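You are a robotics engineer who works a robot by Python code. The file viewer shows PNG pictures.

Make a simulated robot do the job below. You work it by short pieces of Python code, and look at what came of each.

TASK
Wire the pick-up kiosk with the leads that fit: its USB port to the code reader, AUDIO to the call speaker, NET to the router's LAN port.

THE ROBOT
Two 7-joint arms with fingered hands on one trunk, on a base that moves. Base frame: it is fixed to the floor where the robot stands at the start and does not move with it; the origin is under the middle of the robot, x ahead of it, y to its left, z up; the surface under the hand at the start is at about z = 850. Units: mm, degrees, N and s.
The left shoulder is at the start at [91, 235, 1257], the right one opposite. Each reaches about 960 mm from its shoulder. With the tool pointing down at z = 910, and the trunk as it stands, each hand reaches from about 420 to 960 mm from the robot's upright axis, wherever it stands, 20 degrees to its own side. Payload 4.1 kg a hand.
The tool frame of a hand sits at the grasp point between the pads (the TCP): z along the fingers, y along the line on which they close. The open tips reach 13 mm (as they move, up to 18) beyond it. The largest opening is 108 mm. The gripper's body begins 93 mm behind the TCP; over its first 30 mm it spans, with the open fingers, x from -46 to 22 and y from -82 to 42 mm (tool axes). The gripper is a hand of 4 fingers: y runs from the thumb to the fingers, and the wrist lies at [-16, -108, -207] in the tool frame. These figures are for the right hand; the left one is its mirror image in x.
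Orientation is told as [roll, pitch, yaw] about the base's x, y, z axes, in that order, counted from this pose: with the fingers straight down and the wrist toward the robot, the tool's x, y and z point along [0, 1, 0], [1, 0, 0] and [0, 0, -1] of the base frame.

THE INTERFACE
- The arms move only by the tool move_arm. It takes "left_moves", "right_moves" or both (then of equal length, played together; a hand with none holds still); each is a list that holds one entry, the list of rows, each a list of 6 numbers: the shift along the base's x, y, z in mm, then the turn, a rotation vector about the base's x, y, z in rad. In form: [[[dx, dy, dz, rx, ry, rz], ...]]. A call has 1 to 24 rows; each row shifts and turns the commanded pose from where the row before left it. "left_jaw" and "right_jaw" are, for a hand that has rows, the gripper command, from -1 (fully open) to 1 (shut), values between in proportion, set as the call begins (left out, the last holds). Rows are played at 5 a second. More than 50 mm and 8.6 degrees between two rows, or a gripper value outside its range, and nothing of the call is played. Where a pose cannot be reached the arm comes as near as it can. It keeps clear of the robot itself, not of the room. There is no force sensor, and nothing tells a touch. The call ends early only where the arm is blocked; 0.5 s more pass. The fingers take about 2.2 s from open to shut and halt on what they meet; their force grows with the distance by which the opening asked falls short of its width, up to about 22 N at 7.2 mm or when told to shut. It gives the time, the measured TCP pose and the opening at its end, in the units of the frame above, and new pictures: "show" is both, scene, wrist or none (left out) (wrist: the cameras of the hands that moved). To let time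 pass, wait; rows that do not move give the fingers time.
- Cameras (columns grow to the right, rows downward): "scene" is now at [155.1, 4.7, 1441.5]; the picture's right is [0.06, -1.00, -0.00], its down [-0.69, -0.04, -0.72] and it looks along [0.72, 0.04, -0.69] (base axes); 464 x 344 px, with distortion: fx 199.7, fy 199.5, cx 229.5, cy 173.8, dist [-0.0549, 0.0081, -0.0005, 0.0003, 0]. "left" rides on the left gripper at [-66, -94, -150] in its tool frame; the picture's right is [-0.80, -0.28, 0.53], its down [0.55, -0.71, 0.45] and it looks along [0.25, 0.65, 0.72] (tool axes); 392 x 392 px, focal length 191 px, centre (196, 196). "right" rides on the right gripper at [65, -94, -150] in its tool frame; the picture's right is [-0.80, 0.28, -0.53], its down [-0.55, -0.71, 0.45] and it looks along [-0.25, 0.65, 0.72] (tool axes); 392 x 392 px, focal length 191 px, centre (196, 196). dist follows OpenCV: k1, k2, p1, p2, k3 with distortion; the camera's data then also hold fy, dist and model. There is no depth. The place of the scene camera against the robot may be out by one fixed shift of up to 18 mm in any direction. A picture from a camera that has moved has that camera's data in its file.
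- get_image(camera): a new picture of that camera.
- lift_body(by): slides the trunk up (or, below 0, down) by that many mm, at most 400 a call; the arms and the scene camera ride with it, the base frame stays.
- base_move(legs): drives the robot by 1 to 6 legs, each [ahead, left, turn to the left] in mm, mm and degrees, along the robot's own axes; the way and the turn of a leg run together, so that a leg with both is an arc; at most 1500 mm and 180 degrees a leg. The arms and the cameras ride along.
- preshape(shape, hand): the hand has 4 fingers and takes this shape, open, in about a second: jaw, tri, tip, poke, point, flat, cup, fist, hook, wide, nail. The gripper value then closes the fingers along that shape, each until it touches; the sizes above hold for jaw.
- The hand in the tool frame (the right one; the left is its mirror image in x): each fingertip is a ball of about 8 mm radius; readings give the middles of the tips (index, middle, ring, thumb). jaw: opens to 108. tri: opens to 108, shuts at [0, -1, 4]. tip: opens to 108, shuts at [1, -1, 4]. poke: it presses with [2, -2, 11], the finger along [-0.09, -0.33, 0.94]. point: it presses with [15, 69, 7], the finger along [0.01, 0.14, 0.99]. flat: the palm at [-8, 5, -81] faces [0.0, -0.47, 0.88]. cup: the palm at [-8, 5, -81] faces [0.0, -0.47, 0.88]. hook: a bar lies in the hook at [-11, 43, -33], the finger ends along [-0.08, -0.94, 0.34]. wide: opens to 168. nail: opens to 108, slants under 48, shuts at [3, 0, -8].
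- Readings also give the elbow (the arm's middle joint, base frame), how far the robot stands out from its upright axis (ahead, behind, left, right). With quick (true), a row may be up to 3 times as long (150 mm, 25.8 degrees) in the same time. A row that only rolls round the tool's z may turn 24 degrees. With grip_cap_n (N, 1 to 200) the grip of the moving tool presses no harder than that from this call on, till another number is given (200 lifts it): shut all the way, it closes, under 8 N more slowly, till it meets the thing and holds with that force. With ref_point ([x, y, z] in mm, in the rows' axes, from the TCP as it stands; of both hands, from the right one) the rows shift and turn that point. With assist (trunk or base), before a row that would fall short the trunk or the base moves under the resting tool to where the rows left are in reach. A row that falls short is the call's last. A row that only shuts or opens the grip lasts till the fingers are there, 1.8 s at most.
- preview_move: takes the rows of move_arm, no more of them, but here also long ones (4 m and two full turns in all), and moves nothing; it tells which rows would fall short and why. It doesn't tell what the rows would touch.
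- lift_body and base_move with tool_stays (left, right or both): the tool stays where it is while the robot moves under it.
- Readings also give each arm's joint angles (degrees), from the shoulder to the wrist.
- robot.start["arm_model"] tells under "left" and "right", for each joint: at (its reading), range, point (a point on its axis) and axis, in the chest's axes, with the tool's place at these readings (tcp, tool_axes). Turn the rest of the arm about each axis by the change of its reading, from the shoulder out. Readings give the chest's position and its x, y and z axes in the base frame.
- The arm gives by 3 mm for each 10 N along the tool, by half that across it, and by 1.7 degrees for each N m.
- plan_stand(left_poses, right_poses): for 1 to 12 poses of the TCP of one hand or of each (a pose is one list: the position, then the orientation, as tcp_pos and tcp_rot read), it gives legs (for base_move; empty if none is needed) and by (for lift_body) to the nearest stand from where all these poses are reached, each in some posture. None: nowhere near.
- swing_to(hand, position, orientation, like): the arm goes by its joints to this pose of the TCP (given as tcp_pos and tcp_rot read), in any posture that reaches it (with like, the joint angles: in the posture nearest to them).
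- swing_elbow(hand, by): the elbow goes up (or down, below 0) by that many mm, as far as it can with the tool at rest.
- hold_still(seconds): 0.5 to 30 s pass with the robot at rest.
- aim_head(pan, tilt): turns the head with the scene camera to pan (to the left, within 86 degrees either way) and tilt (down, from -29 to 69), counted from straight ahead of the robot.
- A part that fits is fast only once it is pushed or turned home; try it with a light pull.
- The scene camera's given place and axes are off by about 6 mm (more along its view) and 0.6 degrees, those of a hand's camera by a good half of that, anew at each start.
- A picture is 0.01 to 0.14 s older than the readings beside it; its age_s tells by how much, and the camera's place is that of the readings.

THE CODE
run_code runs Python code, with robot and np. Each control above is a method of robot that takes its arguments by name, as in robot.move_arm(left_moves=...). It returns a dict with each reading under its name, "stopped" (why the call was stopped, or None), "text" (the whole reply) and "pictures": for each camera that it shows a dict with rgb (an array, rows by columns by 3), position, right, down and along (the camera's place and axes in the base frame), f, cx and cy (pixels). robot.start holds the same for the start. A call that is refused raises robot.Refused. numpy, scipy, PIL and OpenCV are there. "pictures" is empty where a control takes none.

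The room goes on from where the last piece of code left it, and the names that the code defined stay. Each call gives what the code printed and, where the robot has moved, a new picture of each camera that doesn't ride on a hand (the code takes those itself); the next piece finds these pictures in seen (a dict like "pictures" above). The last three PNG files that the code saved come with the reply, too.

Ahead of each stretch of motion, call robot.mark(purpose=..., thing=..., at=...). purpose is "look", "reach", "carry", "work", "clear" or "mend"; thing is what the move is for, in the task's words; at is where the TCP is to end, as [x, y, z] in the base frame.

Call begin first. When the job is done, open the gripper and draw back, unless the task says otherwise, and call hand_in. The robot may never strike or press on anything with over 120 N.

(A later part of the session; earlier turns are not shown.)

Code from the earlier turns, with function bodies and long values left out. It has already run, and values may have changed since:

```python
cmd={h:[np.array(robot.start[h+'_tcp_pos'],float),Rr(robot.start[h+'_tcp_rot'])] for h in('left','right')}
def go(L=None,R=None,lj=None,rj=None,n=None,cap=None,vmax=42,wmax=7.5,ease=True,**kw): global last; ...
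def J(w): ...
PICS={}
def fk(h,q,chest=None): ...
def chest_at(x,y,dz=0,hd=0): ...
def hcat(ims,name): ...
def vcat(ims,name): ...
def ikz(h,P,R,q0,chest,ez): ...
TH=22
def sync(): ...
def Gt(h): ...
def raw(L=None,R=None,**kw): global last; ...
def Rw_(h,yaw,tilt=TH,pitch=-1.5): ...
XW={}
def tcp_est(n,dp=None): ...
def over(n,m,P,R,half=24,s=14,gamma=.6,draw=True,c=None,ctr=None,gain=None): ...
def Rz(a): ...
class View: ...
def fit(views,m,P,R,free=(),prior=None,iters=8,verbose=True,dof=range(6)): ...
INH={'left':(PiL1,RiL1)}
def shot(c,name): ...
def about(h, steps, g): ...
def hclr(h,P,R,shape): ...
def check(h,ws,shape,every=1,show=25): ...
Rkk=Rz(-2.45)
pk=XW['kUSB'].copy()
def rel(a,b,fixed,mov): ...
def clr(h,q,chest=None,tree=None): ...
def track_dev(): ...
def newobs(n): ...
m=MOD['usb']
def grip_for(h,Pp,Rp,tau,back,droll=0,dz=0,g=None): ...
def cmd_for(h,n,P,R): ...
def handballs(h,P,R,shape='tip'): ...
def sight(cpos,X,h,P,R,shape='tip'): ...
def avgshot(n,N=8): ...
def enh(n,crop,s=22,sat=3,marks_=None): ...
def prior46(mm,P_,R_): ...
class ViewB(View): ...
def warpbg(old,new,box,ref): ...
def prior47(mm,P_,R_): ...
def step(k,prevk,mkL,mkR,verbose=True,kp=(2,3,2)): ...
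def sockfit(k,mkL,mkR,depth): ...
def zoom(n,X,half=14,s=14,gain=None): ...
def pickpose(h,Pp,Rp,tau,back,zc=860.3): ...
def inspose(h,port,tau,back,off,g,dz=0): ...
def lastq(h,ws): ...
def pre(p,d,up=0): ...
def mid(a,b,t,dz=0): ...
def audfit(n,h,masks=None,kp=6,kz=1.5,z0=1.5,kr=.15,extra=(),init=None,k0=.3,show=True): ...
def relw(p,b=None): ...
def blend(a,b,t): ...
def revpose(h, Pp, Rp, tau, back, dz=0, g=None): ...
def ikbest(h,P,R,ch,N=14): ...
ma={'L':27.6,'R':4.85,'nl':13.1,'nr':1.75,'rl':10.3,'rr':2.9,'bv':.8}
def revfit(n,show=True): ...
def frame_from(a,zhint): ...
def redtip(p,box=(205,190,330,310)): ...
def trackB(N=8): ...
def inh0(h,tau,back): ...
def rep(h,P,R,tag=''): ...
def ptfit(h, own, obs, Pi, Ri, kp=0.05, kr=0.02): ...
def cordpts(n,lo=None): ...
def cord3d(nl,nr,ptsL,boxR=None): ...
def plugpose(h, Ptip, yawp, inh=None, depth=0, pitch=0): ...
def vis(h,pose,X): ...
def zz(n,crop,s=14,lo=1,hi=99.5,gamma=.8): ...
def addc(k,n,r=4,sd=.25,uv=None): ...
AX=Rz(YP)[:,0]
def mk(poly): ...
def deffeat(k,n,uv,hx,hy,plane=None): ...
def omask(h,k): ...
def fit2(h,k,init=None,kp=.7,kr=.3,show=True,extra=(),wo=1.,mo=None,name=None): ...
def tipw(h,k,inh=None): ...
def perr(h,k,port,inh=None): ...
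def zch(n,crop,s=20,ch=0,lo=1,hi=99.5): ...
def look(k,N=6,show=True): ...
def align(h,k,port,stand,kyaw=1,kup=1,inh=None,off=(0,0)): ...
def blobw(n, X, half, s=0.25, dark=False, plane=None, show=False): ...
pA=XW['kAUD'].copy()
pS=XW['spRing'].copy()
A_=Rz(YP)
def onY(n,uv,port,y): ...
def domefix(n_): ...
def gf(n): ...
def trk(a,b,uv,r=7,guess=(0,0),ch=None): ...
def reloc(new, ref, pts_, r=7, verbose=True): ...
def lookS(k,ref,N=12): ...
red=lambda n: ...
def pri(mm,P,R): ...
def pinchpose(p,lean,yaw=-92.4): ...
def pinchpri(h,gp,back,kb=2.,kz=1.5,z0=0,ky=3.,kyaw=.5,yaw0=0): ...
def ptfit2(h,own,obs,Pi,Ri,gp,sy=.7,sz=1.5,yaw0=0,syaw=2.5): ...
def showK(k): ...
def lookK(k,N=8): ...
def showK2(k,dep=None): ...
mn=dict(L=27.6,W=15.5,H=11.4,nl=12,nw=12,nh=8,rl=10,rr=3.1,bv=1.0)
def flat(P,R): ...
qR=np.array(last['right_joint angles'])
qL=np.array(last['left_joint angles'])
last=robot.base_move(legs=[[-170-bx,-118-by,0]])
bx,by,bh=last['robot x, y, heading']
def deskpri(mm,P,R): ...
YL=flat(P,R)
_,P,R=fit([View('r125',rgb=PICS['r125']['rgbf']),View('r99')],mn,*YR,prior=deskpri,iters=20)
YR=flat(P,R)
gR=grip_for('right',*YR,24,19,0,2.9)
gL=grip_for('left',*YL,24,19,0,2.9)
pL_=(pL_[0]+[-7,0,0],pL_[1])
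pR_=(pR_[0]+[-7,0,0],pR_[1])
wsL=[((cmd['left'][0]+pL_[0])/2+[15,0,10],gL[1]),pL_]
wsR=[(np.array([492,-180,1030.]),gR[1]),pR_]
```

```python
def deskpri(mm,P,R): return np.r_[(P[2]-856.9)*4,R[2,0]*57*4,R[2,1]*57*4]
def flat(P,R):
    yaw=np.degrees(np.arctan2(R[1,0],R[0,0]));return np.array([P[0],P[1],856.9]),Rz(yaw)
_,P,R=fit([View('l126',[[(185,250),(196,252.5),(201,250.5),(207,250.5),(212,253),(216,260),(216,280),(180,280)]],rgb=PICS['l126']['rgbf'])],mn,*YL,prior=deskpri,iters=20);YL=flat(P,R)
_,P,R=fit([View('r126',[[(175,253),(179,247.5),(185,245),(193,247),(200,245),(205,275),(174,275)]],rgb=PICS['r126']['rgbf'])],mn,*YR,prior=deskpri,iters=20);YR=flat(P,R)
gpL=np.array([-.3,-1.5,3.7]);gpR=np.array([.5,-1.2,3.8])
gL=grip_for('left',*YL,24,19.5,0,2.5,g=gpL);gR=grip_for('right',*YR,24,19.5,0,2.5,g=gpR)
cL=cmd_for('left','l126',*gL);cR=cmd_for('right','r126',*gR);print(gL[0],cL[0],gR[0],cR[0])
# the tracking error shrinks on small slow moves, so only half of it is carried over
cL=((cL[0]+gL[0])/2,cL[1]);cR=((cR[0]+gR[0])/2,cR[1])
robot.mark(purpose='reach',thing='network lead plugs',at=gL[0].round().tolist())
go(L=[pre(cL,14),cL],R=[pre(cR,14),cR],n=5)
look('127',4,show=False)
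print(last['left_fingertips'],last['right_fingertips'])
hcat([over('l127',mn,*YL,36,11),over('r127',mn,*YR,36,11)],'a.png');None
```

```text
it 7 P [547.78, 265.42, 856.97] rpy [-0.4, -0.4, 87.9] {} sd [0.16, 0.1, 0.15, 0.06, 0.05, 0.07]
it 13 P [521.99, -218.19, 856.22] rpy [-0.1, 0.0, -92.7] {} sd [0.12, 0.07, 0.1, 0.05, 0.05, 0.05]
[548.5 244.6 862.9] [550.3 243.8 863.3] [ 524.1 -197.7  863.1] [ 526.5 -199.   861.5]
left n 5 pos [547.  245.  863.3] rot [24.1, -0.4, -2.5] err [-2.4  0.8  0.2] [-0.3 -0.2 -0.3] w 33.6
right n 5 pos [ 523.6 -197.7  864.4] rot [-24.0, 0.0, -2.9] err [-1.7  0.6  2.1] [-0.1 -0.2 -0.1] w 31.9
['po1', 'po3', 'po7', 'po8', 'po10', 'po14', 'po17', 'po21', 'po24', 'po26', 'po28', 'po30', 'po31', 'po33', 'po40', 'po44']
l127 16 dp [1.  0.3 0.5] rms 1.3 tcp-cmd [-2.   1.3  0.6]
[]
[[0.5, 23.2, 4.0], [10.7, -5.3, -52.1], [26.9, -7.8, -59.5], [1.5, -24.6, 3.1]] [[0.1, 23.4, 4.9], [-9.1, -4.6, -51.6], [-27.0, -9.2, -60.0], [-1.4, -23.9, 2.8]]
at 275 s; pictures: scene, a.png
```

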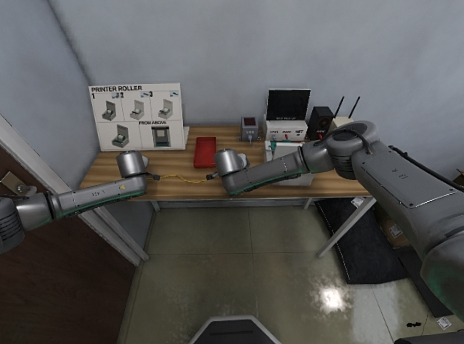

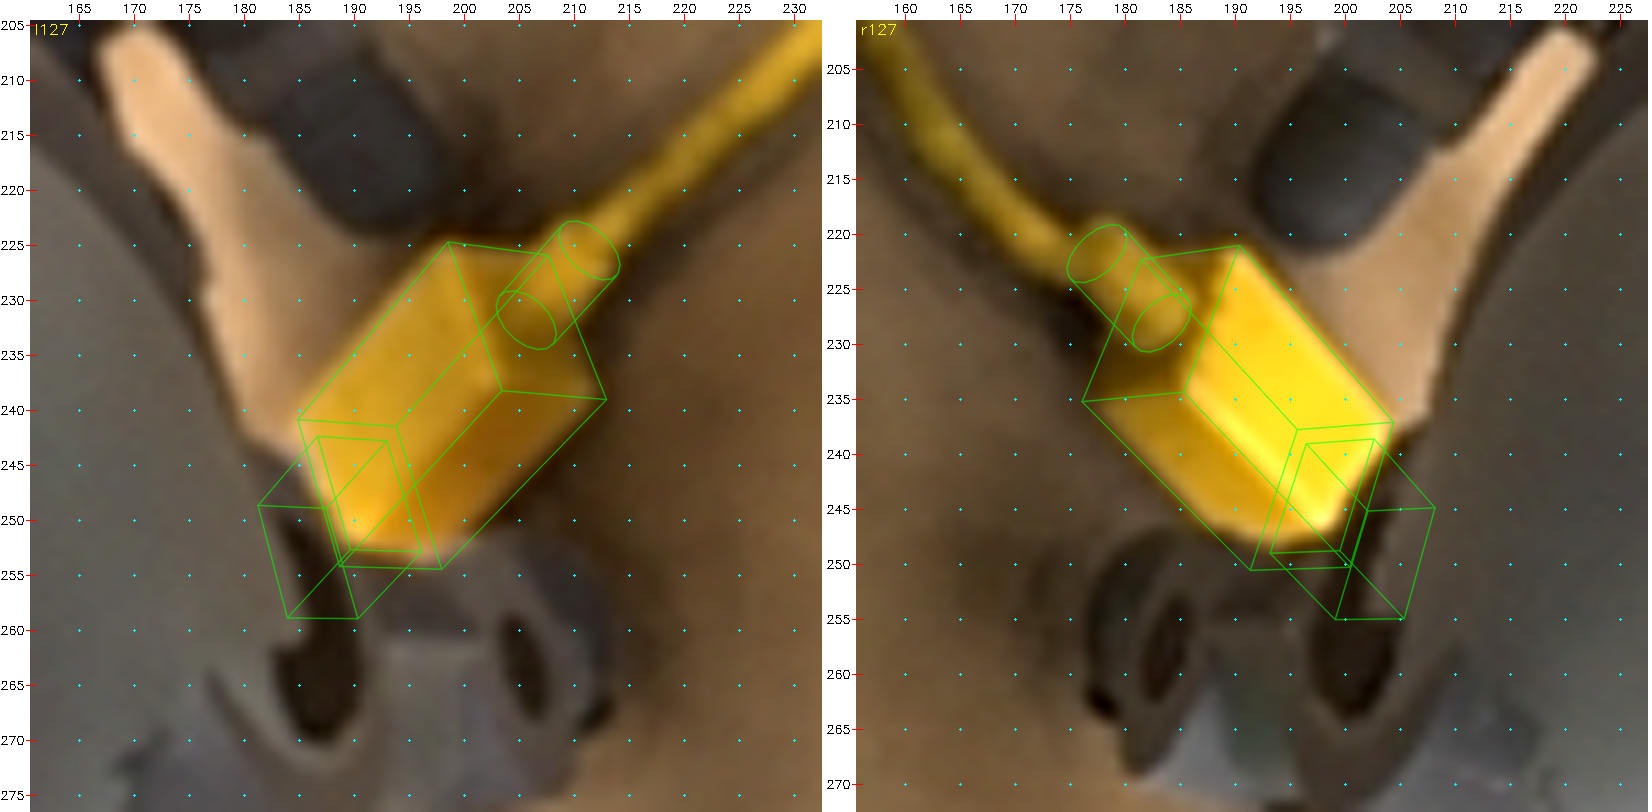

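```python
mL7=[[(178,242),(185,244),(188,252),(197,253),(203,250),(210,252),(215,258),(215,275),(170,275)],[(178,205),(192,205),(199,218),(196,224),(188,224)]]
mR7=[[(175,253),(179,247.5),(185,245.5),(191,247.5),(199,247),(203,240),(208,235),(215,235),(215,275),(174,275)],[(191,212),(200,203),(208,212),(202,222),(194,222)]]
for h,n_,mk_,Y in(('left','l127',mL7,YL),('right','r127',mR7,YR)):
    _,P,R=fit([View(n_,mk_,rgb=PICS[n_]['rgbf'])],mn,*Y,prior=deskpri,iters=20)
    Pt,Rt_=tcp_est(n_);ftw=Pt+np.array(last[h+'_fingertips'])[[0,3]]@Rt_.T;print(h,Pt,cmd[h][0],'tips in plug',((ftw-P)@R).round(1).tolist(),'z',ftw[:,2])
    if h=='left':YL=flat(P,R)
    else:YR=flat(P,R)
```

```text
it 19 P [548.18, 265.6, 857.12] rpy [-0.2, -0.1, 87.7] {} sd [0.2, 0.15, 0.17, 0.06, 0.05, 0.06]
left [547.4 245.5 863.7] [549.4 244.2 863.1] tips in plug [[-18.1, -23.3, 3.2], [-17.4, 24.5, 4.3]] z [860.4 861.3]
it 8 P [521.25, -216.98, 857.43] rpy [-0.1, 0.8, -93.0] {} sd [0.15, 0.1, 0.13, 0.05, 0.04, 0.05]
right [ 523.5 -197.6  864.3] [ 525.3 -198.3  862.3] tips in plug [[-17.7, 24.6, 2.2], [-17.1, -22.7, 4.6]] z [859.8 862.3]
at 275 s; pictures: none, as the robot has not moved
```

```python
rl=about('left',[(YL[1]@[-1,-1.1,-.5],YL[1]@[-3,0,0])],np.array([-.5,13,4.4]))
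rr_=about('right',[(YR[1]@[-1.2,.1,1.0],YR[1]@[3.5,0,0])],np.array([.8,13,4.6]))
robot.mark(purpose='reach',thing='network lead plugs',at=gL[0].round().tolist())
raw(L=rl+[[0,0,0]]*3,R=rr_+[[0,0,0]]*3,left_jaw=1,right_jaw=1,grip_cap_n=20)
look('128',4,show=False)
for h,n_,Y in(('left','l128',YL),('right','r128',YR)):
    Pt,Rt_=tcp_est(n_);ftw=Pt+np.array(last[h+'_fingertips'])[[0,3]]@Rt_.T;print(h,Pt,cmd[h][0],'tips in plug',((ftw-Y[0])@Y[1]).round(1).tolist())
hcat([over('l128',mn,*YL,30,13),over('r128',mn,*YR,30,13)],'a.png');None
```

```text
left pos [546.3 245.6 865.3] rot [24.3, -2.9, -2.3] err [-4.   2.4  3.4] [-0.1  0.3 -0.1] w 6.2 [[-0.7, 8.8, 4.7], [0.8, -22.5, 5.6]]
right pos [ 522.4 -197.   866.2] rot [-24.1, -3.5, -3.0] err [-2.9  0.1  3.7] [-0.2 -0.2 -0.3] w 13.1 [[1.3, 12.3, 4.8], [1.1, -18.5, 2.6]]
['po1', 'po3', 'po7', 'po8', 'po10', 'po14', 'po17', 'po21', 'po24', 'po26', 'po28', 'po30', 'po31', 'po33', 'po40', 'po44']
l128 16 dp [ 0.7 -0.9  0.6] rms 1.2 tcp-cmd [-3.5  1.7  3.9]
[]
left [546.8 244.9 865.8] [550.3 243.2 861.9] tips in plug [[-19.4, -8.5, 4.8], [-17.7, 22.8, 2.9]]
right [ 522.4 -197.   865.5] [ 525.3 -197.1  862.5] tips in plug [[-19.3, 12.7, 4.5], [-20.0, -18.1, 4.7]]
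at 277 s; pictures: scene, a.png
```

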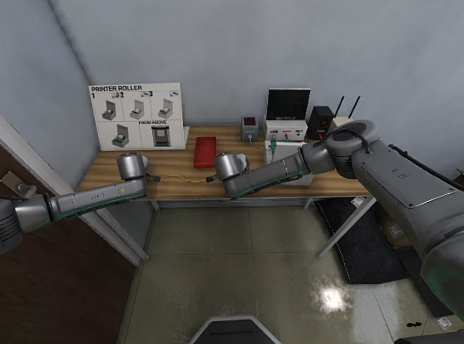

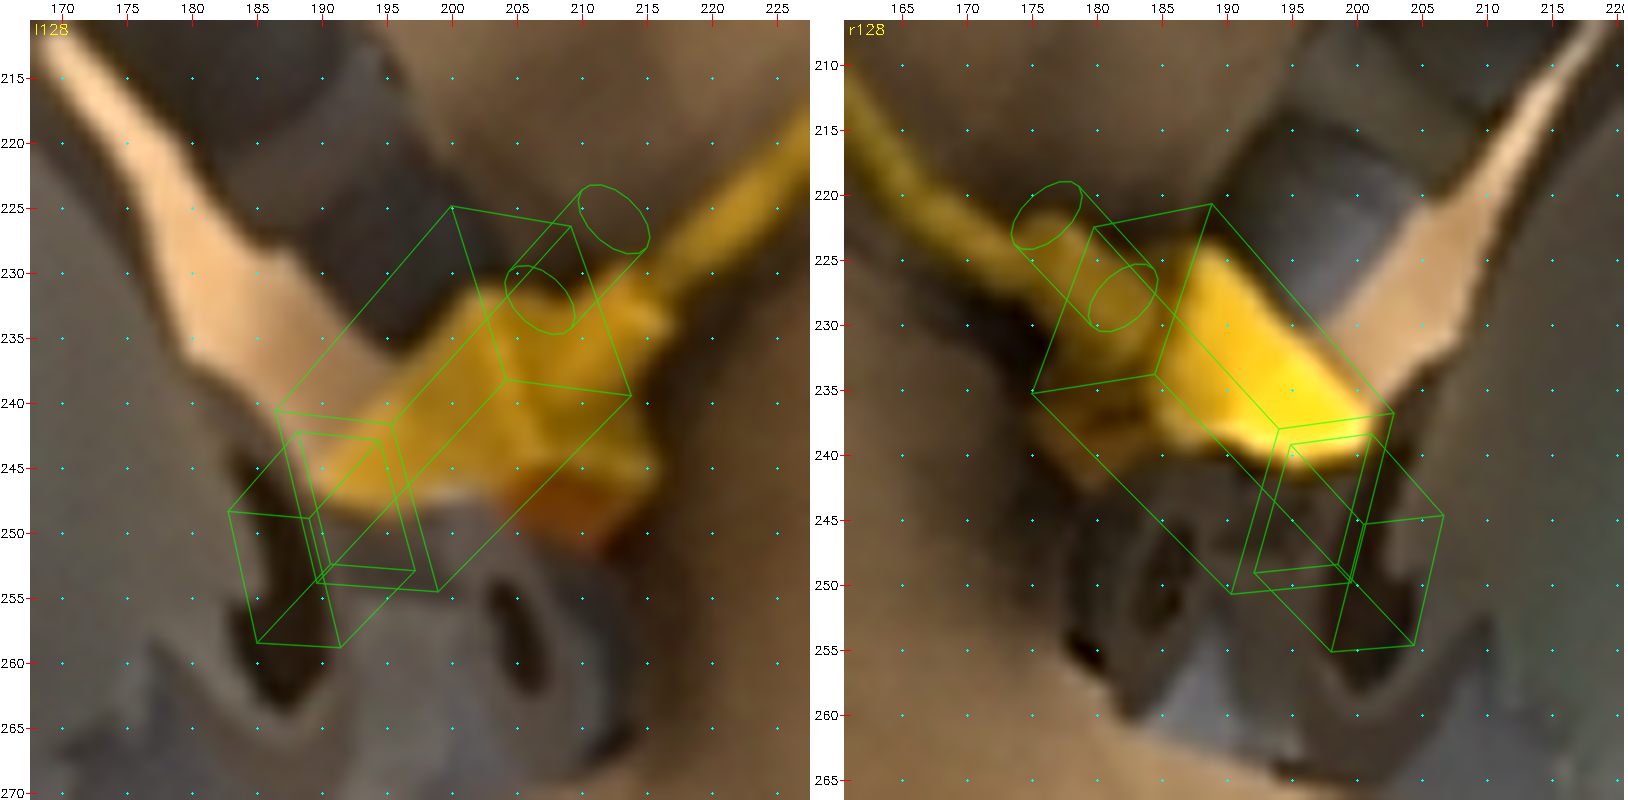

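```python
print(TH,[k for k in PICS if k[0]=='l'][:70])
ims=[zz(n_,(165,205,235,275),6,gamma=.7) for n_ in('l5','l6','l8','l12','l16','l20','l24','l30') if n_ in PICS]
ims2=[zz(n_,(160,205,230,275),6,gamma=.7) for n_ in('r8','r12','r45','r50') if n_ in PICS]
vcat([hcat(ims[:4],None),hcat(ims[4:],None),hcat(ims2,None)],'a.png');None
```

```text
22 ['l0', 'l1', 'l2', 'l3', 'l4', 'l5', 'l7', 'l8', 'l9', 'l10', 'l11', 'l12', 'l13', 'l14', 'l14b', 'l15', 'l16', 'l17', 'l18', 'l19', 'l20', 'l21', 'l22', 'l23', 'l24', 'l25', 'l26', 'l32', 'l33', 'l34', 'l35', 'l36', 'l37', 'l38', 'l39', 'l40', 'l41', 'l42', 'l43', 'l44', 'l45', 'l46', 'l47', 'l48', 'l49', 'l50', 'l51', 'l52', 'l53', 'l54', 'l55', 'l56', 'l57', 'l58', 'l59', 'l60', 'l61', 'l62', 'l63', 'l64', 'l65', 'l66', 'l67', 'l68', 'l69', 'l70', 'l71', 'l72', 'l73', 'l74']
at 277 s; pictures: a.png
```

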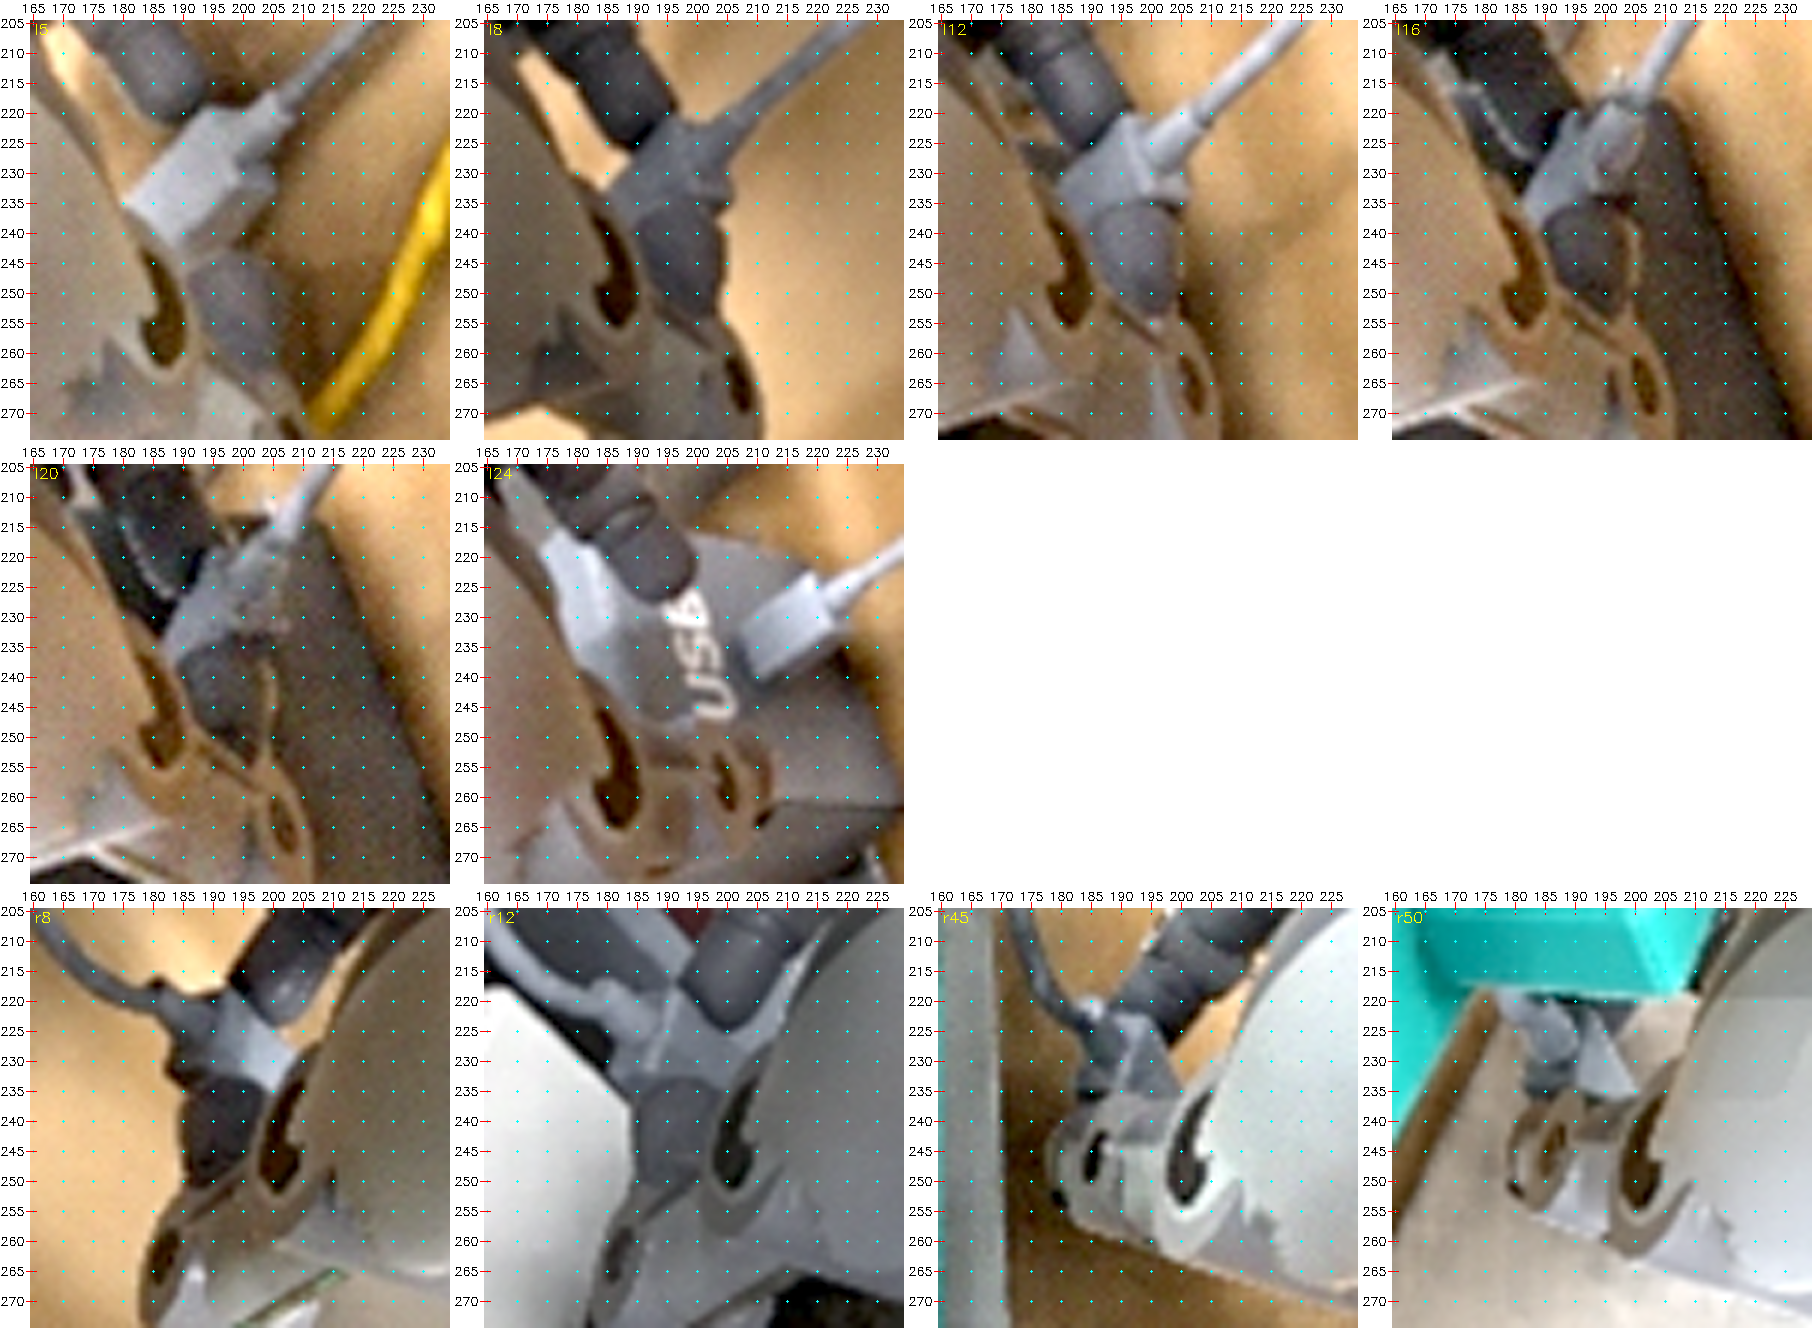

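```python
pN=XW['kNET'].copy();pLAN=np.array([749.1,-715.55,889.8])
qLi=np.array(PICS['l121'].get('q',[60,50,-70,100,60,-50,-20.]));qRi=np.array([65,45,-65,100,55,-48,-20.])
for tau in(28,32,36):
    for off in(0,18):
        iL=grip_for('left',pN-AX*off,A_,tau,21.5,0,3,g=Gt('left'));iR=grip_for('right',pLAN-AX*off,A_,tau,21.5,0,3,g=Gt('right'))
        print(tau,off,{k:v for k,v in hclr('left',*iL,'nail').items() if v[0]<40},{k:v for k,v in hclr('right',*iR,'nail').items() if v[0]<40})
iL=grip_for('left',pN-AX*18,A_,33,21.5,0,3,g=Gt('left'));iR=grip_for('right',pLAN-AX*18,A_,33,21.5,0,3,g=Gt('right'))
for b in[(125,-400,0),(125,-480,0),(150,-440,0),(150,-520,0),(125,-560,0)]:
    ch=chest_at(b[0],b[1],68,b[2]);o=[]
    for ez in(1130,1180,1240):
        ql,el,ml=ikz('left',*iL,qLi,ch,ez);qr,er,mr=ikz('right',*iR,qRi,ch,ez+60)
        o.append(f"L e{el:.0f} m{ml:.0f} {clr('left',ql,ch)} {fk('left',ql,ch)[2][3].round()} | R e{er:.0f} m{mr:.0f} {fk('right',qr,ch)[2][3].round()}")
    print(b);[print('   ',x_) for x_ in o]
```

```text
28 0 {'kiosk': (-1, 6), 'speaker': (36, 10), 'printer': (34, 13)} {'router': (3, 6), 'roller': (36, 2)}
28 18 {'kiosk': (16, 6), 'printer': (20, 5)} {'router': (21, 6), 'roller': (20, 1)}
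32 0 {'kiosk': (2, 6), 'printer': (29, 13)} {'router': (7, 6), 'roller': (33, 2)}
32 18 {'kiosk': (19, 6), 'printer': (17, 13)} {'router': (24, 6), 'roller': (19, 1)}
36 0 {'kiosk': (5, 6), 'printer': (24, 13)} {'router': (10, 6), 'roller': (31, 2)}
36 18 {'kiosk': (23, 6), 'printer': (12, 13)} {'router': (27, 6), 'roller': (18, 1)}
(125, -400, 0)
    L e0 m45 [145, 29, 37, 101, 150, 79] [ 530.  -60. 1130.] | R e0 m32 [ 333. -978. 1190.]
    L e0 m46 [158, 46, 49, 101, 150, 79] [ 558.  -67. 1180.] | R e0 m32 [ 363. -981. 1240.]
    L e0 m35 [171, 70, 75, 101, 150, 79] [ 583.  -92. 1240.] | R e1 m36 [ 386. -975. 1271.]
(125, -480, 0)
    L e0 m38 [121, 16, 34, 101, 150, 79] [ 499.  -72. 1130.] | R e0 m30 [  379. -1037.  1190.]
    L e0 m40 [134, 33, 44, 101, 150, 79] [ 529.  -75. 1180.] | R e0 m36 [  414. -1033.  1240.]
    L e0 m37 [151, 62, 71, 101, 150, 79] [ 560.  -98. 1240.] | R e1 m43 [  427. -1028.  1253.]
(150, -440, 0)
    L e0 m37 [134, 32, 38, 101, 150, 79] [ 538.  -58. 1130.] | R e0 m27 [  361. -1017.  1190.]
    L e0 m39 [147, 49, 50, 101, 150, 79] [ 568.  -66. 1180.] | R e0 m30 [  395. -1017.  1240.]
    L e0 m34 [162, 74, 75, 101, 150, 79] [ 597.  -91. 1240.] | R e1 m37 [  409. -1013.  1254.]
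(150, -520, 0)
    L e0 m32 [108, 14, 34, 101, 150, 79] [ 497.  -73. 1130.] | R e0 m27 [  418. -1070.  1190.]
    L e0 m34 [122, 33, 43, 101, 150, 79] [ 529.  -76. 1180.] | R e0 m33 [  455. -1062.  1240.]
    L e0 m37 [142, 62, 71, 101, 150, 79] [ 565.  -97. 1240.] | R e0 m32 [  505. -1031.  1300.]
(125, -560, 0)
    L e0 m33 [99, -4, 32, 101, 150, 79] [ 455.  -93. 1130.] | R e0 m31 [  434. -1081.  1190.]
    L e0 m35 [113, 12, 37, 101, 150, 79] [ 486.  -92. 1180.] | R e0 m37 [  469. -1070.  1240.]
    L e0 m40 [133, 45, 65, 101, 150, 79] [ 523. -110. 1240.] | R e0 m29 [  513. -1036.  1300.]
at 277 s; pictures: none, as the robot has not moved
```

```python
robot.mark(purpose='mend',thing='network lead plugs (new grip with the nails)',at=[546,236,890])
raw(L=[[-3,1,4],[0,0,0],[0,0,0]],R=[[-2,0,3.5],[0,0,0],[0,0,0]],left_jaw=J(36),right_jaw=J(36))
nL=grip_for('left',*YL,32,21.5,0,3.6,g=Gt('left'));nR=grip_for('right',*YR,32,21.5,0,3.6,g=Gt('right'))
uL=(nL[0]+[-6,-10,32],nL[1]);uR=(nR[0]+[-6,10,32],nR[1])
go(L=[uL],R=[uR],n=3)
last=robot.preshape(shape='nail',hand='left');last=robot.preshape(shape='nail',hand='right')
look('129',4,show=False)
hcat([over('l129',mn,*YL,36,11),over('r129',mn,*YR,36,11)],'a.png');None
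```

```text
left pos [546.1 246.6 865. ] rot [24.3, -3.3, -2.3] err [-1.2  2.4 -0.9] [-0.1 -0.1 -0.1] w 29.3 [[-1.1, 17.8, 4.4], [2.3, -30.5, 2.5]]
right pos [ 520.7 -196.9  868.6] rot [-24.1, -3.3, -3.0] err [-2.6  0.2  2.6] [-0.2 -0.  -0.3] w 30.0 [[0.6, 22.3, 4.3], [-2.5, -26.0, 3.0]]
left n 3 pos [539.1 241.5 885.5] rot [32.0, 0.0, -2.5] err [-2.4  1.6 -0.6] [-0.  -0.  -0.2] w 38.0
right n 3 pos [ 513.9 -189.7  887.3] rot [-32.0, -0.1, -3.1] err [-2.2  1.6  1.2] [-0.  -0.1 -0.1] w 36.2
['po0', 'po1', 'po3', 'po4', 'po7', 'po8', 'po10', 'po14', 'po15', 'po17', 'po21', 'po24', 'po26', 'po28', 'po30', 'po31', 'po33', 'po40', 'po44']
l129 19 dp [ 1.5 -0.5  0.2] rms 1.52 tcp-cmd [-1.4  1.3 -0.3]
[]
at 281 s; pictures: scene, a.png
```

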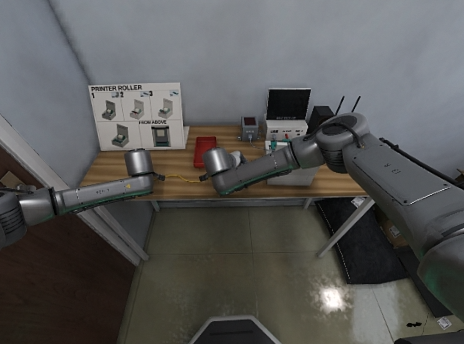

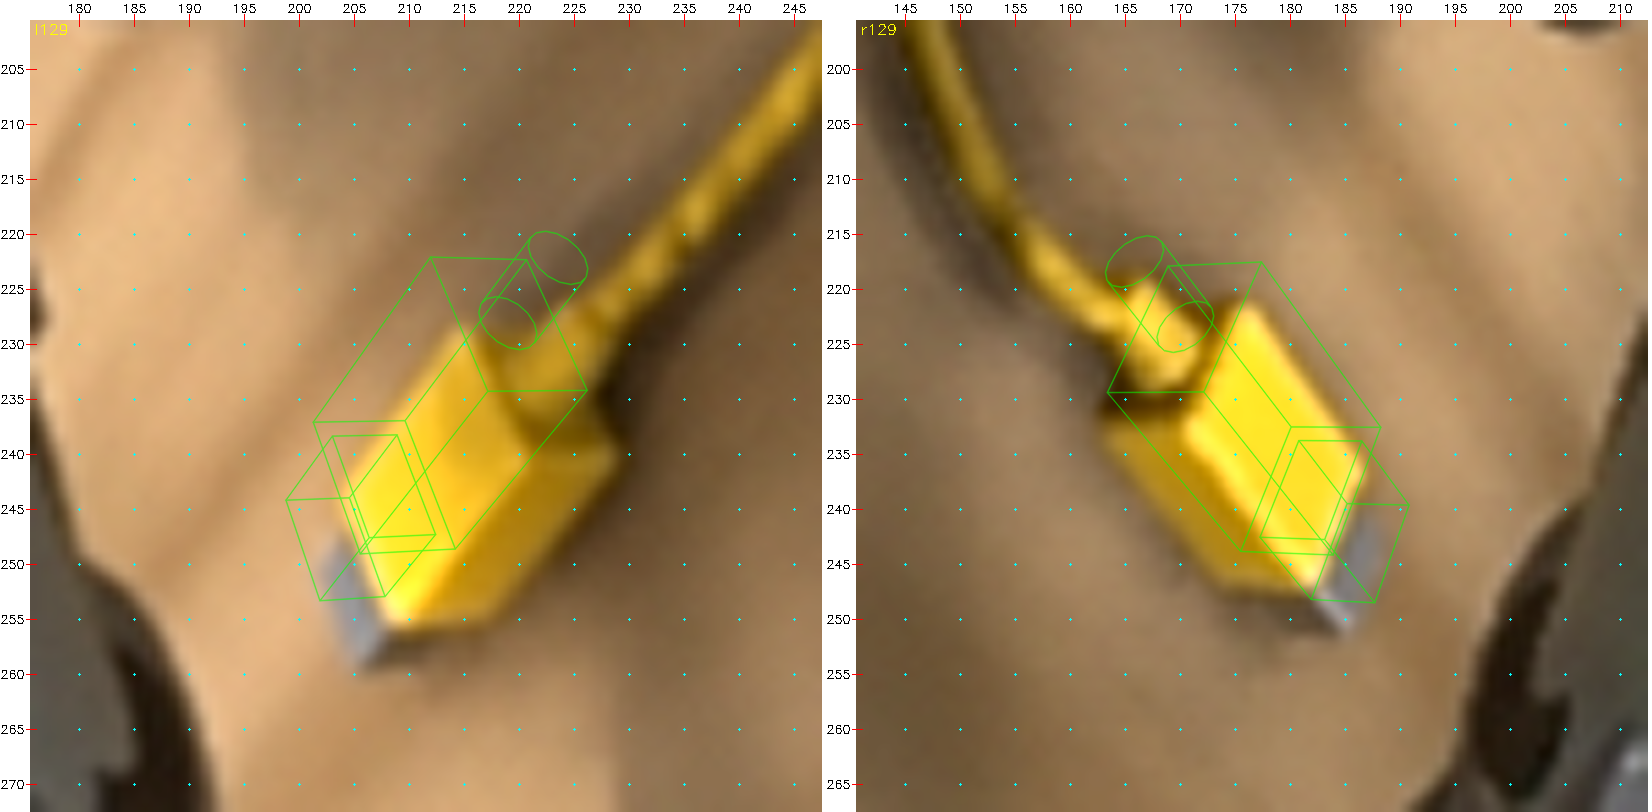

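```python
def deskpri(mm,P,R): return np.r_[(P[2]-857.2)*4,R[2,0]*57*4,R[2,1]*57*4]
def flat(P,R):
    yaw=np.degrees(np.arctan2(R[1,0],R[0,0]));return np.array([P[0],P[1],857.2]),Rz(yaw)
vl=[View('l129',rgb=PICS['l129']['rgbf'])];vr=[View('r129',rgb=PICS['r129']['rgbf'])]
_,P,R=fit(vl,mn,YL[0]+[-7,0,0],YL[1],prior=deskpri,iters=25);YL2=flat(P,R)
_,P,R=fit(vr,mn,YR[0]+[-3,0,0],YR[1],prior=deskpri,iters=25);YR2=flat(P,R)
for v,Y in((vl,YL2),(vr,YR2)):fit(v,mn,*Y,free=('L','W','H','nl','nw','nh'),prior=lambda mm,P,R:np.r_[(P[2]+mm['H']/2-862.9)*6,R[2,0]*57*6,R[2,1]*57*6,(mm['nl']-12)*1,(mm['nh']-8)*2],iters=12)
hcat([over('l129',mn,*YL2,30,13),over('r129',mn,*YR2,30,13)],'a.png');None
```

```text
it 5 P [539.05, 265.27, 857.05] rpy [-0.8, 0.1, 89.4] {} sd [0.14, 0.09, 0.12, 0.05, 0.03, 0.04]
it 12 P [515.57, -214.71, 858.39] rpy [0.3, 0.7, -93.1] {} sd [0.12, 0.08, 0.1, 0.04, 0.03, 0.03]
it 11 P [538.78, 265.3, 857.3] rpy [-0.2, -0.0, 89.8] {'L': np.float64(27.89), 'W': np.float64(15.72), 'H': np.float64(11.41), 'nl': np.float64(10.42), 'nw': np.float64(11.2), 'nh': np.float64(7.68)} sd [0.15, 0.1, 0.13, 0.04, 0.04, 0.05, 0.12, 0.08, 0.11, 0.23, 0.22, 0.24]
it 11 P [516.58, -216.66, 857.16] rpy [-0.1, -0.2, -93.7] {'L': np.float64(27.55), 'W': np.float64(15.98), 'H': np.float64(11.42), 'nl': np.float64(11.14), 'nw': np.float64(12.54), 'nh': np.float64(6.42)} sd [0.14, 0.08, 0.1, 0.04, 0.04, 0.04, 0.11, 0.06, 0.08, 0.25, 0.23, 0.24]
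at 281 s; pictures: a.png
```

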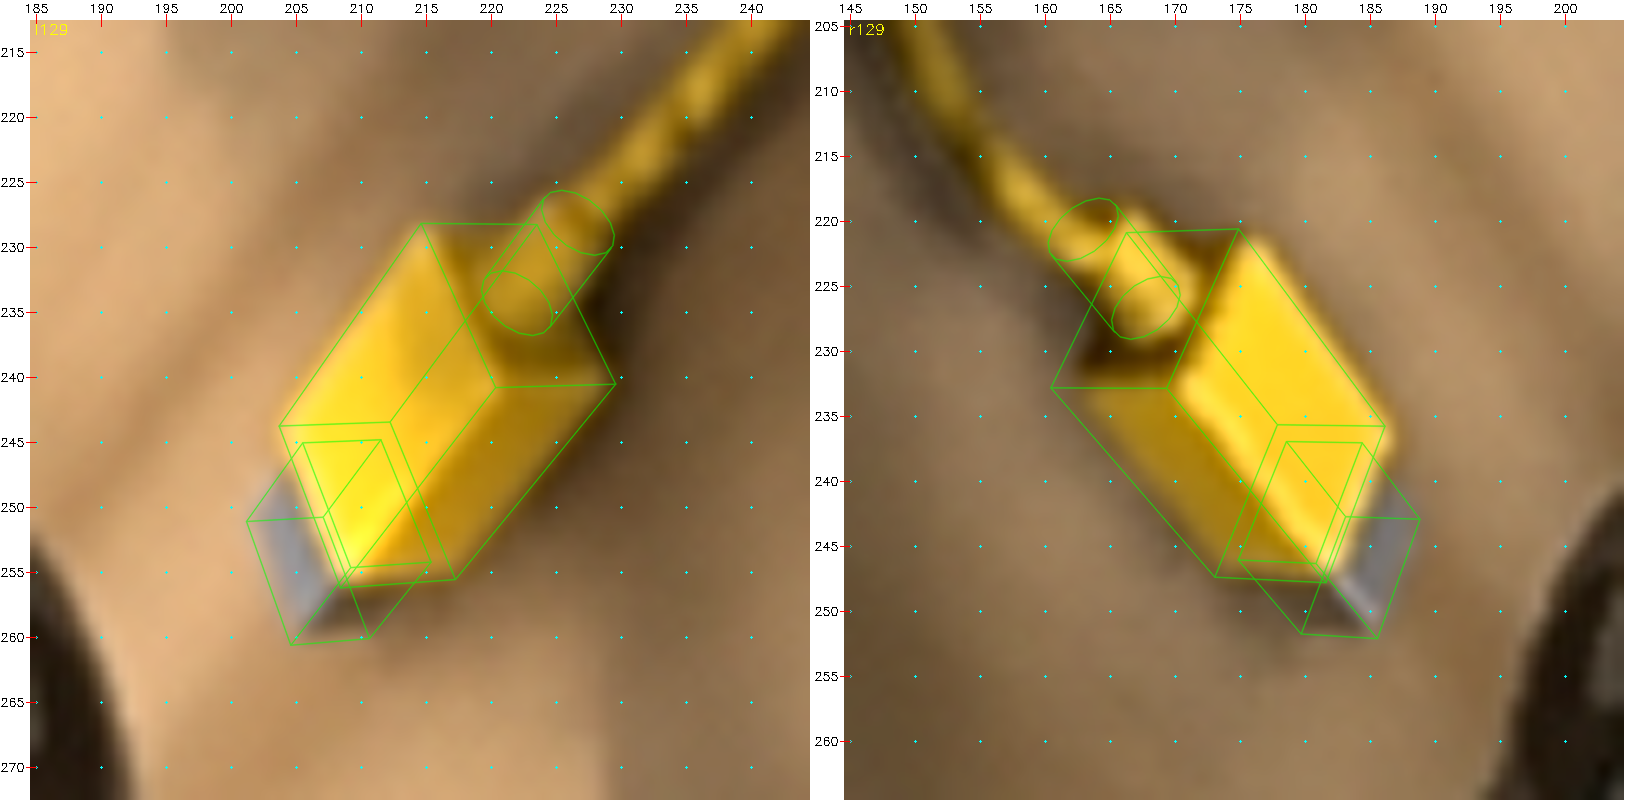

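```python
YL=(np.array([538.9,265.3,857.2]),Rz(89.5));YR=(np.array([516.6,-216.6,857.2]),Rz(-93.5))
gnL=np.array([-1.5,0,-8.3]);gnR=np.array([1.3,0,-8.2])
nL=grip_for('left',*YL,32,21.5,0,3.9,g=gnL);nR=grip_for('right',*YR,32,21.5,0,3.9,g=gnR)
cL=cmd_for('left','l129',*nL);cR=cmd_for('right','r129',*nR);print(nL[0],cL[0],nR[0],cR[0])
raw(L=[[0,0,0]],R=[[0,0,0]],left_jaw=J(28),right_jaw=J(28))
robot.mark(purpose='reach',thing='network lead plugs',at=nL[0].round().tolist())
go(L=[(cL[0]+[0,-3,14],cL[1]),cL],R=[(cR[0]+[0,3,14],cR[1]),cR],n=5)
look('130',4,show=False)
for h,n_,Y in(('left','l130',YL),('right','r130',YR)):
    Pt,Rt_=tcp_est(n_);ftw=Pt+np.array(last[h+'_fingertips'])[[0,3]]@Rt_.T;print(h,Pt,cmd[h][0],'tips in plug',((ftw-Y[0])@Y[1]).round(1).tolist())
hcat([over('l130',mn,*YL,30,13),over('r130',mn,*YR,30,13)],'a.png');None
```

```text
[538.8 249.5 854.9] [540.2 248.2 855.2] [ 517.6 -200.6  854.8] [ 519.9 -201.2  853.6]
left pos [539.3 241.3 885.2] rot [32.0, 0.0, -2.5] err [-2.2  1.4 -0.9] [-0.  -0.  -0.2] w 28.4 [[-1.9, 21.6, -8.1], [0.1, -23.0, -8.9]]
right pos [ 514.1 -189.8  887.3] rot [-32.0, -0.1, -3.1] err [-2.   1.5  1.2] [-0.  -0.1 -0.1] w 27.7 [[0.9, 21.1, -8.1], [0.3, -22.0, -9.2]]
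left n 5 pos [538.6 249.2 854.6] rot [31.8, 0.1, -0.5] err [-1.6  1.  -0.6] [-0.3  0.1 -0.2] w 28.4
right n 5 pos [ 518.2 -200.9  855.3] rot [-32.0, 0.1, -3.4] err [-1.7  0.3  1.7] [-0.  0.  0.] w 27.1
['po3', 'po7', 'po8', 'po14', 'po17', 'po21', 'po24', 'po26', 'po28', 'po30', 'po31', 'po33', 'po40']
l130 13 dp [ 0.6 -0.2  0.8] rms 1.32 tcp-cmd [-1.7  1.5  0.5]
[]
left [538.5 249.6 855.6] [540.2 248.2 855.2] tips in plug [[-21.6, -21.3, 4.3], [-20.4, 22.6, 6.0]]
right [ 518.4 -200.7  855.5] [ 519.9 -201.2  853.6] tips in plug [[-21.2, 22.4, 2.7], [-21.1, -21.2, 5.9]]
at 284 s; pictures: scene, a.png
```

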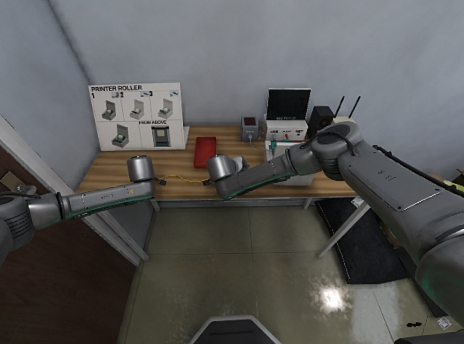

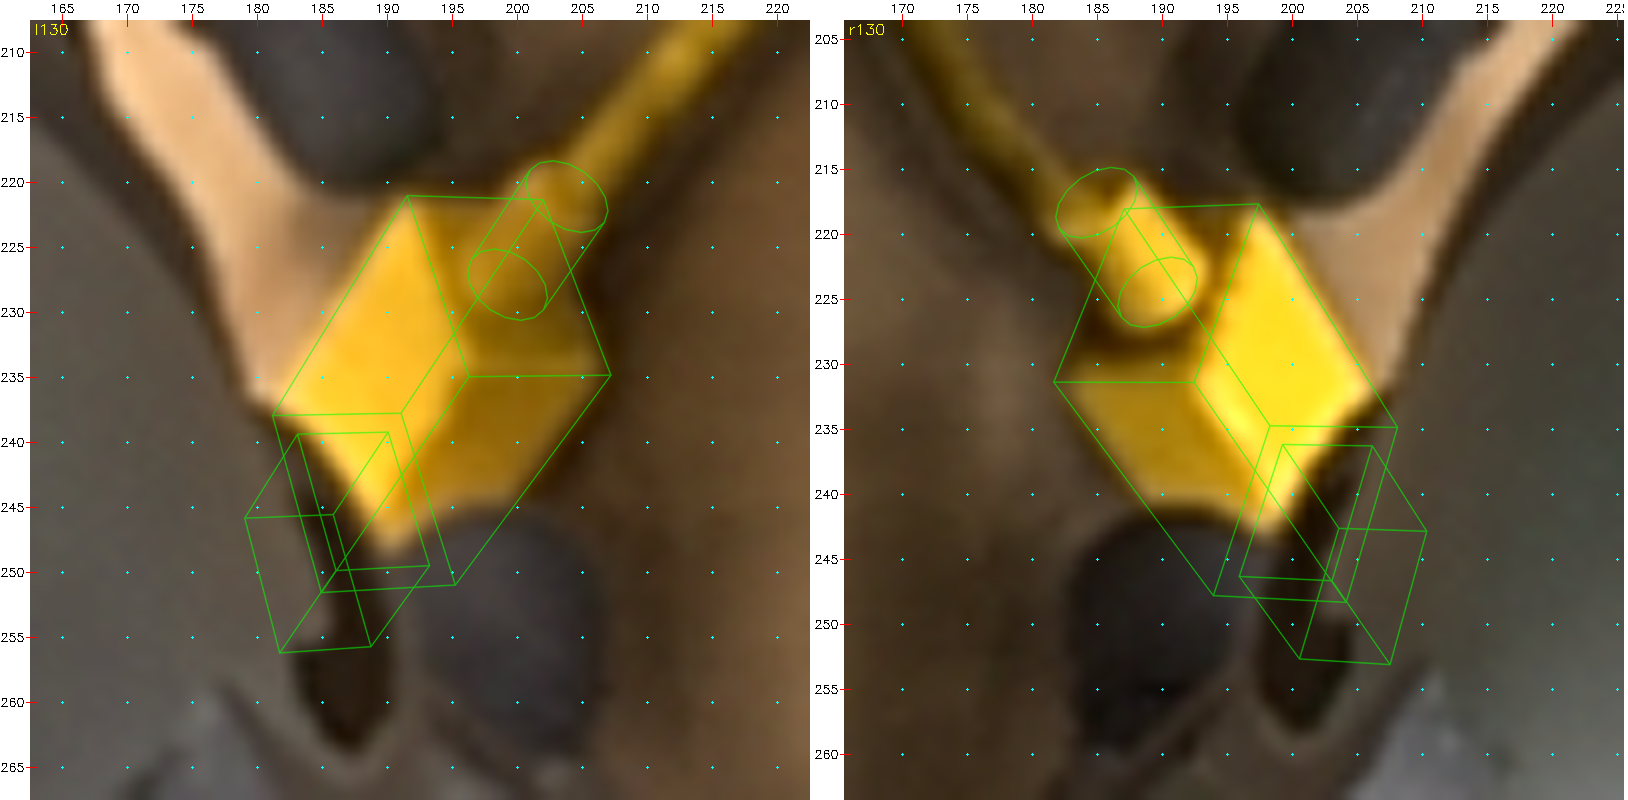

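```python
raw(L=[[0.3,0,-.8],[0,0,0],[0,0,0],[0,0,0]],R=[[-.5,0,0],[0,0,0],[0,0,0],[0,0,0]],left_jaw=1,right_jaw=1,grip_cap_n=18)
look('131',4,show=False)
for h,n_,Y in(('left','l131',YL),('right','r131',YR)):
    Pt,Rt_=tcp_est(n_);ftw=Pt+np.array(last[h+'_fingertips'])[[0,3]]@Rt_.T;print(h,Pt,cmd[h][0],'tips in plug',((ftw-Y[0])@Y[1]).round(1).tolist())
hcat([over('l131',mn,*YL,30,13),over('r131',mn,*YR,30,13)],'a.png');None
```

```text
left pos [537.1 249.6 854.6] rot [31.8, 0.0, -0.5] err [-3.4  1.4  0.2] [-0.3 -0.  -0.2] w 11.7 [[-2.0, 14.4, -8.0], [-0.7, -14.0, -8.9]]
right pos [ 516.6 -200.7  855. ] rot [-32.0, 0.1, -3.4] err [-2.8  0.5  1.4] [-0.  0.  0.] w 11.0 [[1.2, 11.9, -7.9], [0.5, -13.7, -8.4]]
['po3', 'po7', 'po8', 'po14', 'po17', 'po21', 'po24', 'po26', 'po28', 'po30', 'po31', 'po33', 'po40']
l131 13 dp [ 0.7 -0.   0.3] rms 1.31 tcp-cmd [-1.8  1.5  0.3]
[]
left [538.7 249.7 854.7] [540.5 248.2 854.4] tips in plug [[-21.6, -14.3, 3.2], [-20.9, 14.1, 4.7]]
right [ 517.2 -200.7  855. ] [ 519.4 -201.2  853.6] tips in plug [[-21.1, 11.6, 3.8], [-20.7, -14.0, 4.7]]
at 286 s; pictures: scene, a.png
```

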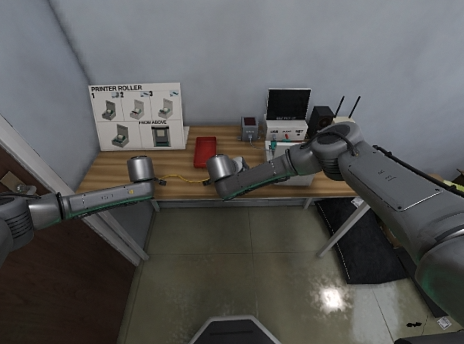

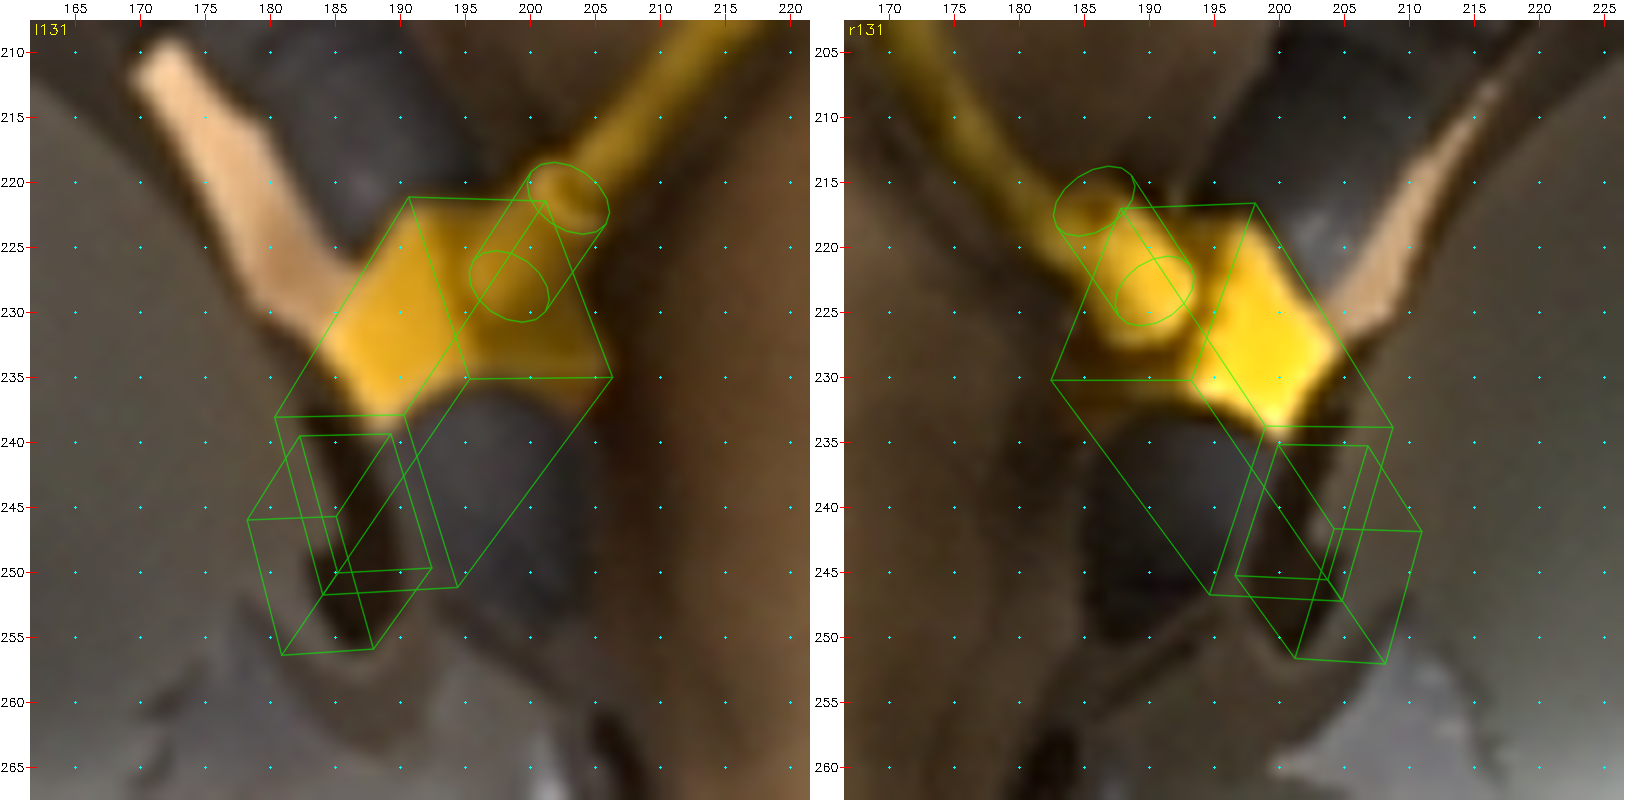

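```python
for h,n_,Y in(('left','l131',YL),('right','r131',YR)):
    Pt,Rt_=tcp_est(n_);INH[h]=(Rt_.T@(Y[0]-Pt),Rt_.T@Y[1])
bx,by,bh=last['robot x, y, heading']
rideL=(relw([640,140,1125]),Rw_('left',-86,32,0));rideR=(relw([640,-80,1125]),Rw_('right',84,32,0))
Pl,Rl=cmd['left'];Pr_,Rr_=cmd['right']
wsL=[(Pl+[0,-5,22],Rl),(np.array([520,175,960.]),blend(Rl,rideL[1],.3)),rideL]
wsR=[(Pr_+[0,5,22],Rr_),(np.array([503,-160,985.]),blend(Rr_,rideR[1],.25)),(np.array([485,-165,1085.]),blend(Rr_,rideR[1],.62)),rideR]
check('left',wsL,'nail',2);check('right',wsR,'nail',1,70)
```

```text
0 [540. 243. 877.] e 0 m 43 lid 370 ez [ 183.  356. 1159.] {}
2 [531. 206. 929.] e 0 m 44 lid 372 ez [ 173.  383. 1187.] {}
4 [517. 164. 973.] e 0 m 34 lid 372 ez [ 165.  399. 1204.] {}
6 [ 505.  127. 1017.] e 0 m 27 lid 377 ez [ 161.  410. 1224.] {}
8 [ 493.   90. 1059.] e 0 m 22 lid 386 ez [ 162.  417. 1251.] {}
10 [ 481.   55. 1098.] e 0 m 20 lid 394 ez [ 167.  417. 1270.] {}
12 [ 472.   30. 1125.] e 0 m 20 lid 399 ez [ 174.  406. 1248.] {}
0 [ 519. -196.  875.] e 0 m 29 lid 69 ez [ 281. -372. 1203.] {}
1 [ 516. -183.  913.] e 0 m 30 lid 76 ez [ 289. -385. 1234.] {}
2 [ 510. -168.  949.] e 0 m 31 lid 90 ez [ 294. -395. 1264.] {}
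3 [ 504. -160.  981.] e 0 m 32 lid 105 ez [ 295. -411. 1285.] {}
4 [ 499. -160. 1008.] e 0 m 34 lid 117 ez [ 291. -435. 1295.] {}
5 [ 495. -161. 1034.] e 0 m 34 lid 127 ez [ 284. -459. 1301.] {}
6 [ 491. -162. 1056.] e 0 m 30 lid 138 ez [ 276. -482. 1302.] {}
7 [ 487. -164. 1075.] e 0 m 27 lid 147 ez [ 267. -504. 1299.] {}
8 [ 484. -166. 1088.] e 0 m 25 lid 154 ez [ 257. -523. 1293.] {}
9 [ 481. -169. 1100.] e 0 m 23 lid 160 ez [ 246. -541. 1287.] {'lid': (69, 4)}
10 [ 478. -174. 1110.] e 0 m 22 lid 165 ez [ 235. -558. 1285.] {'lid': (63, 4)}
11 [ 475. -180. 1119.] e 0 m 21 lid 170 ez [ 224. -573. 1283.] {'lid': (58, 4)}
12 [ 472. -187. 1124.] e 0 m 21 lid 174 ez [ 213. -586. 1277.] {'lid': (53, 4)}
13 [ 471. -190. 1125.] e 0 m 21 lid 175 ez [ 208. -590. 1268.] {'lid': (50, 4)}
at 286 s; pictures: none, as the robot has not moved
```

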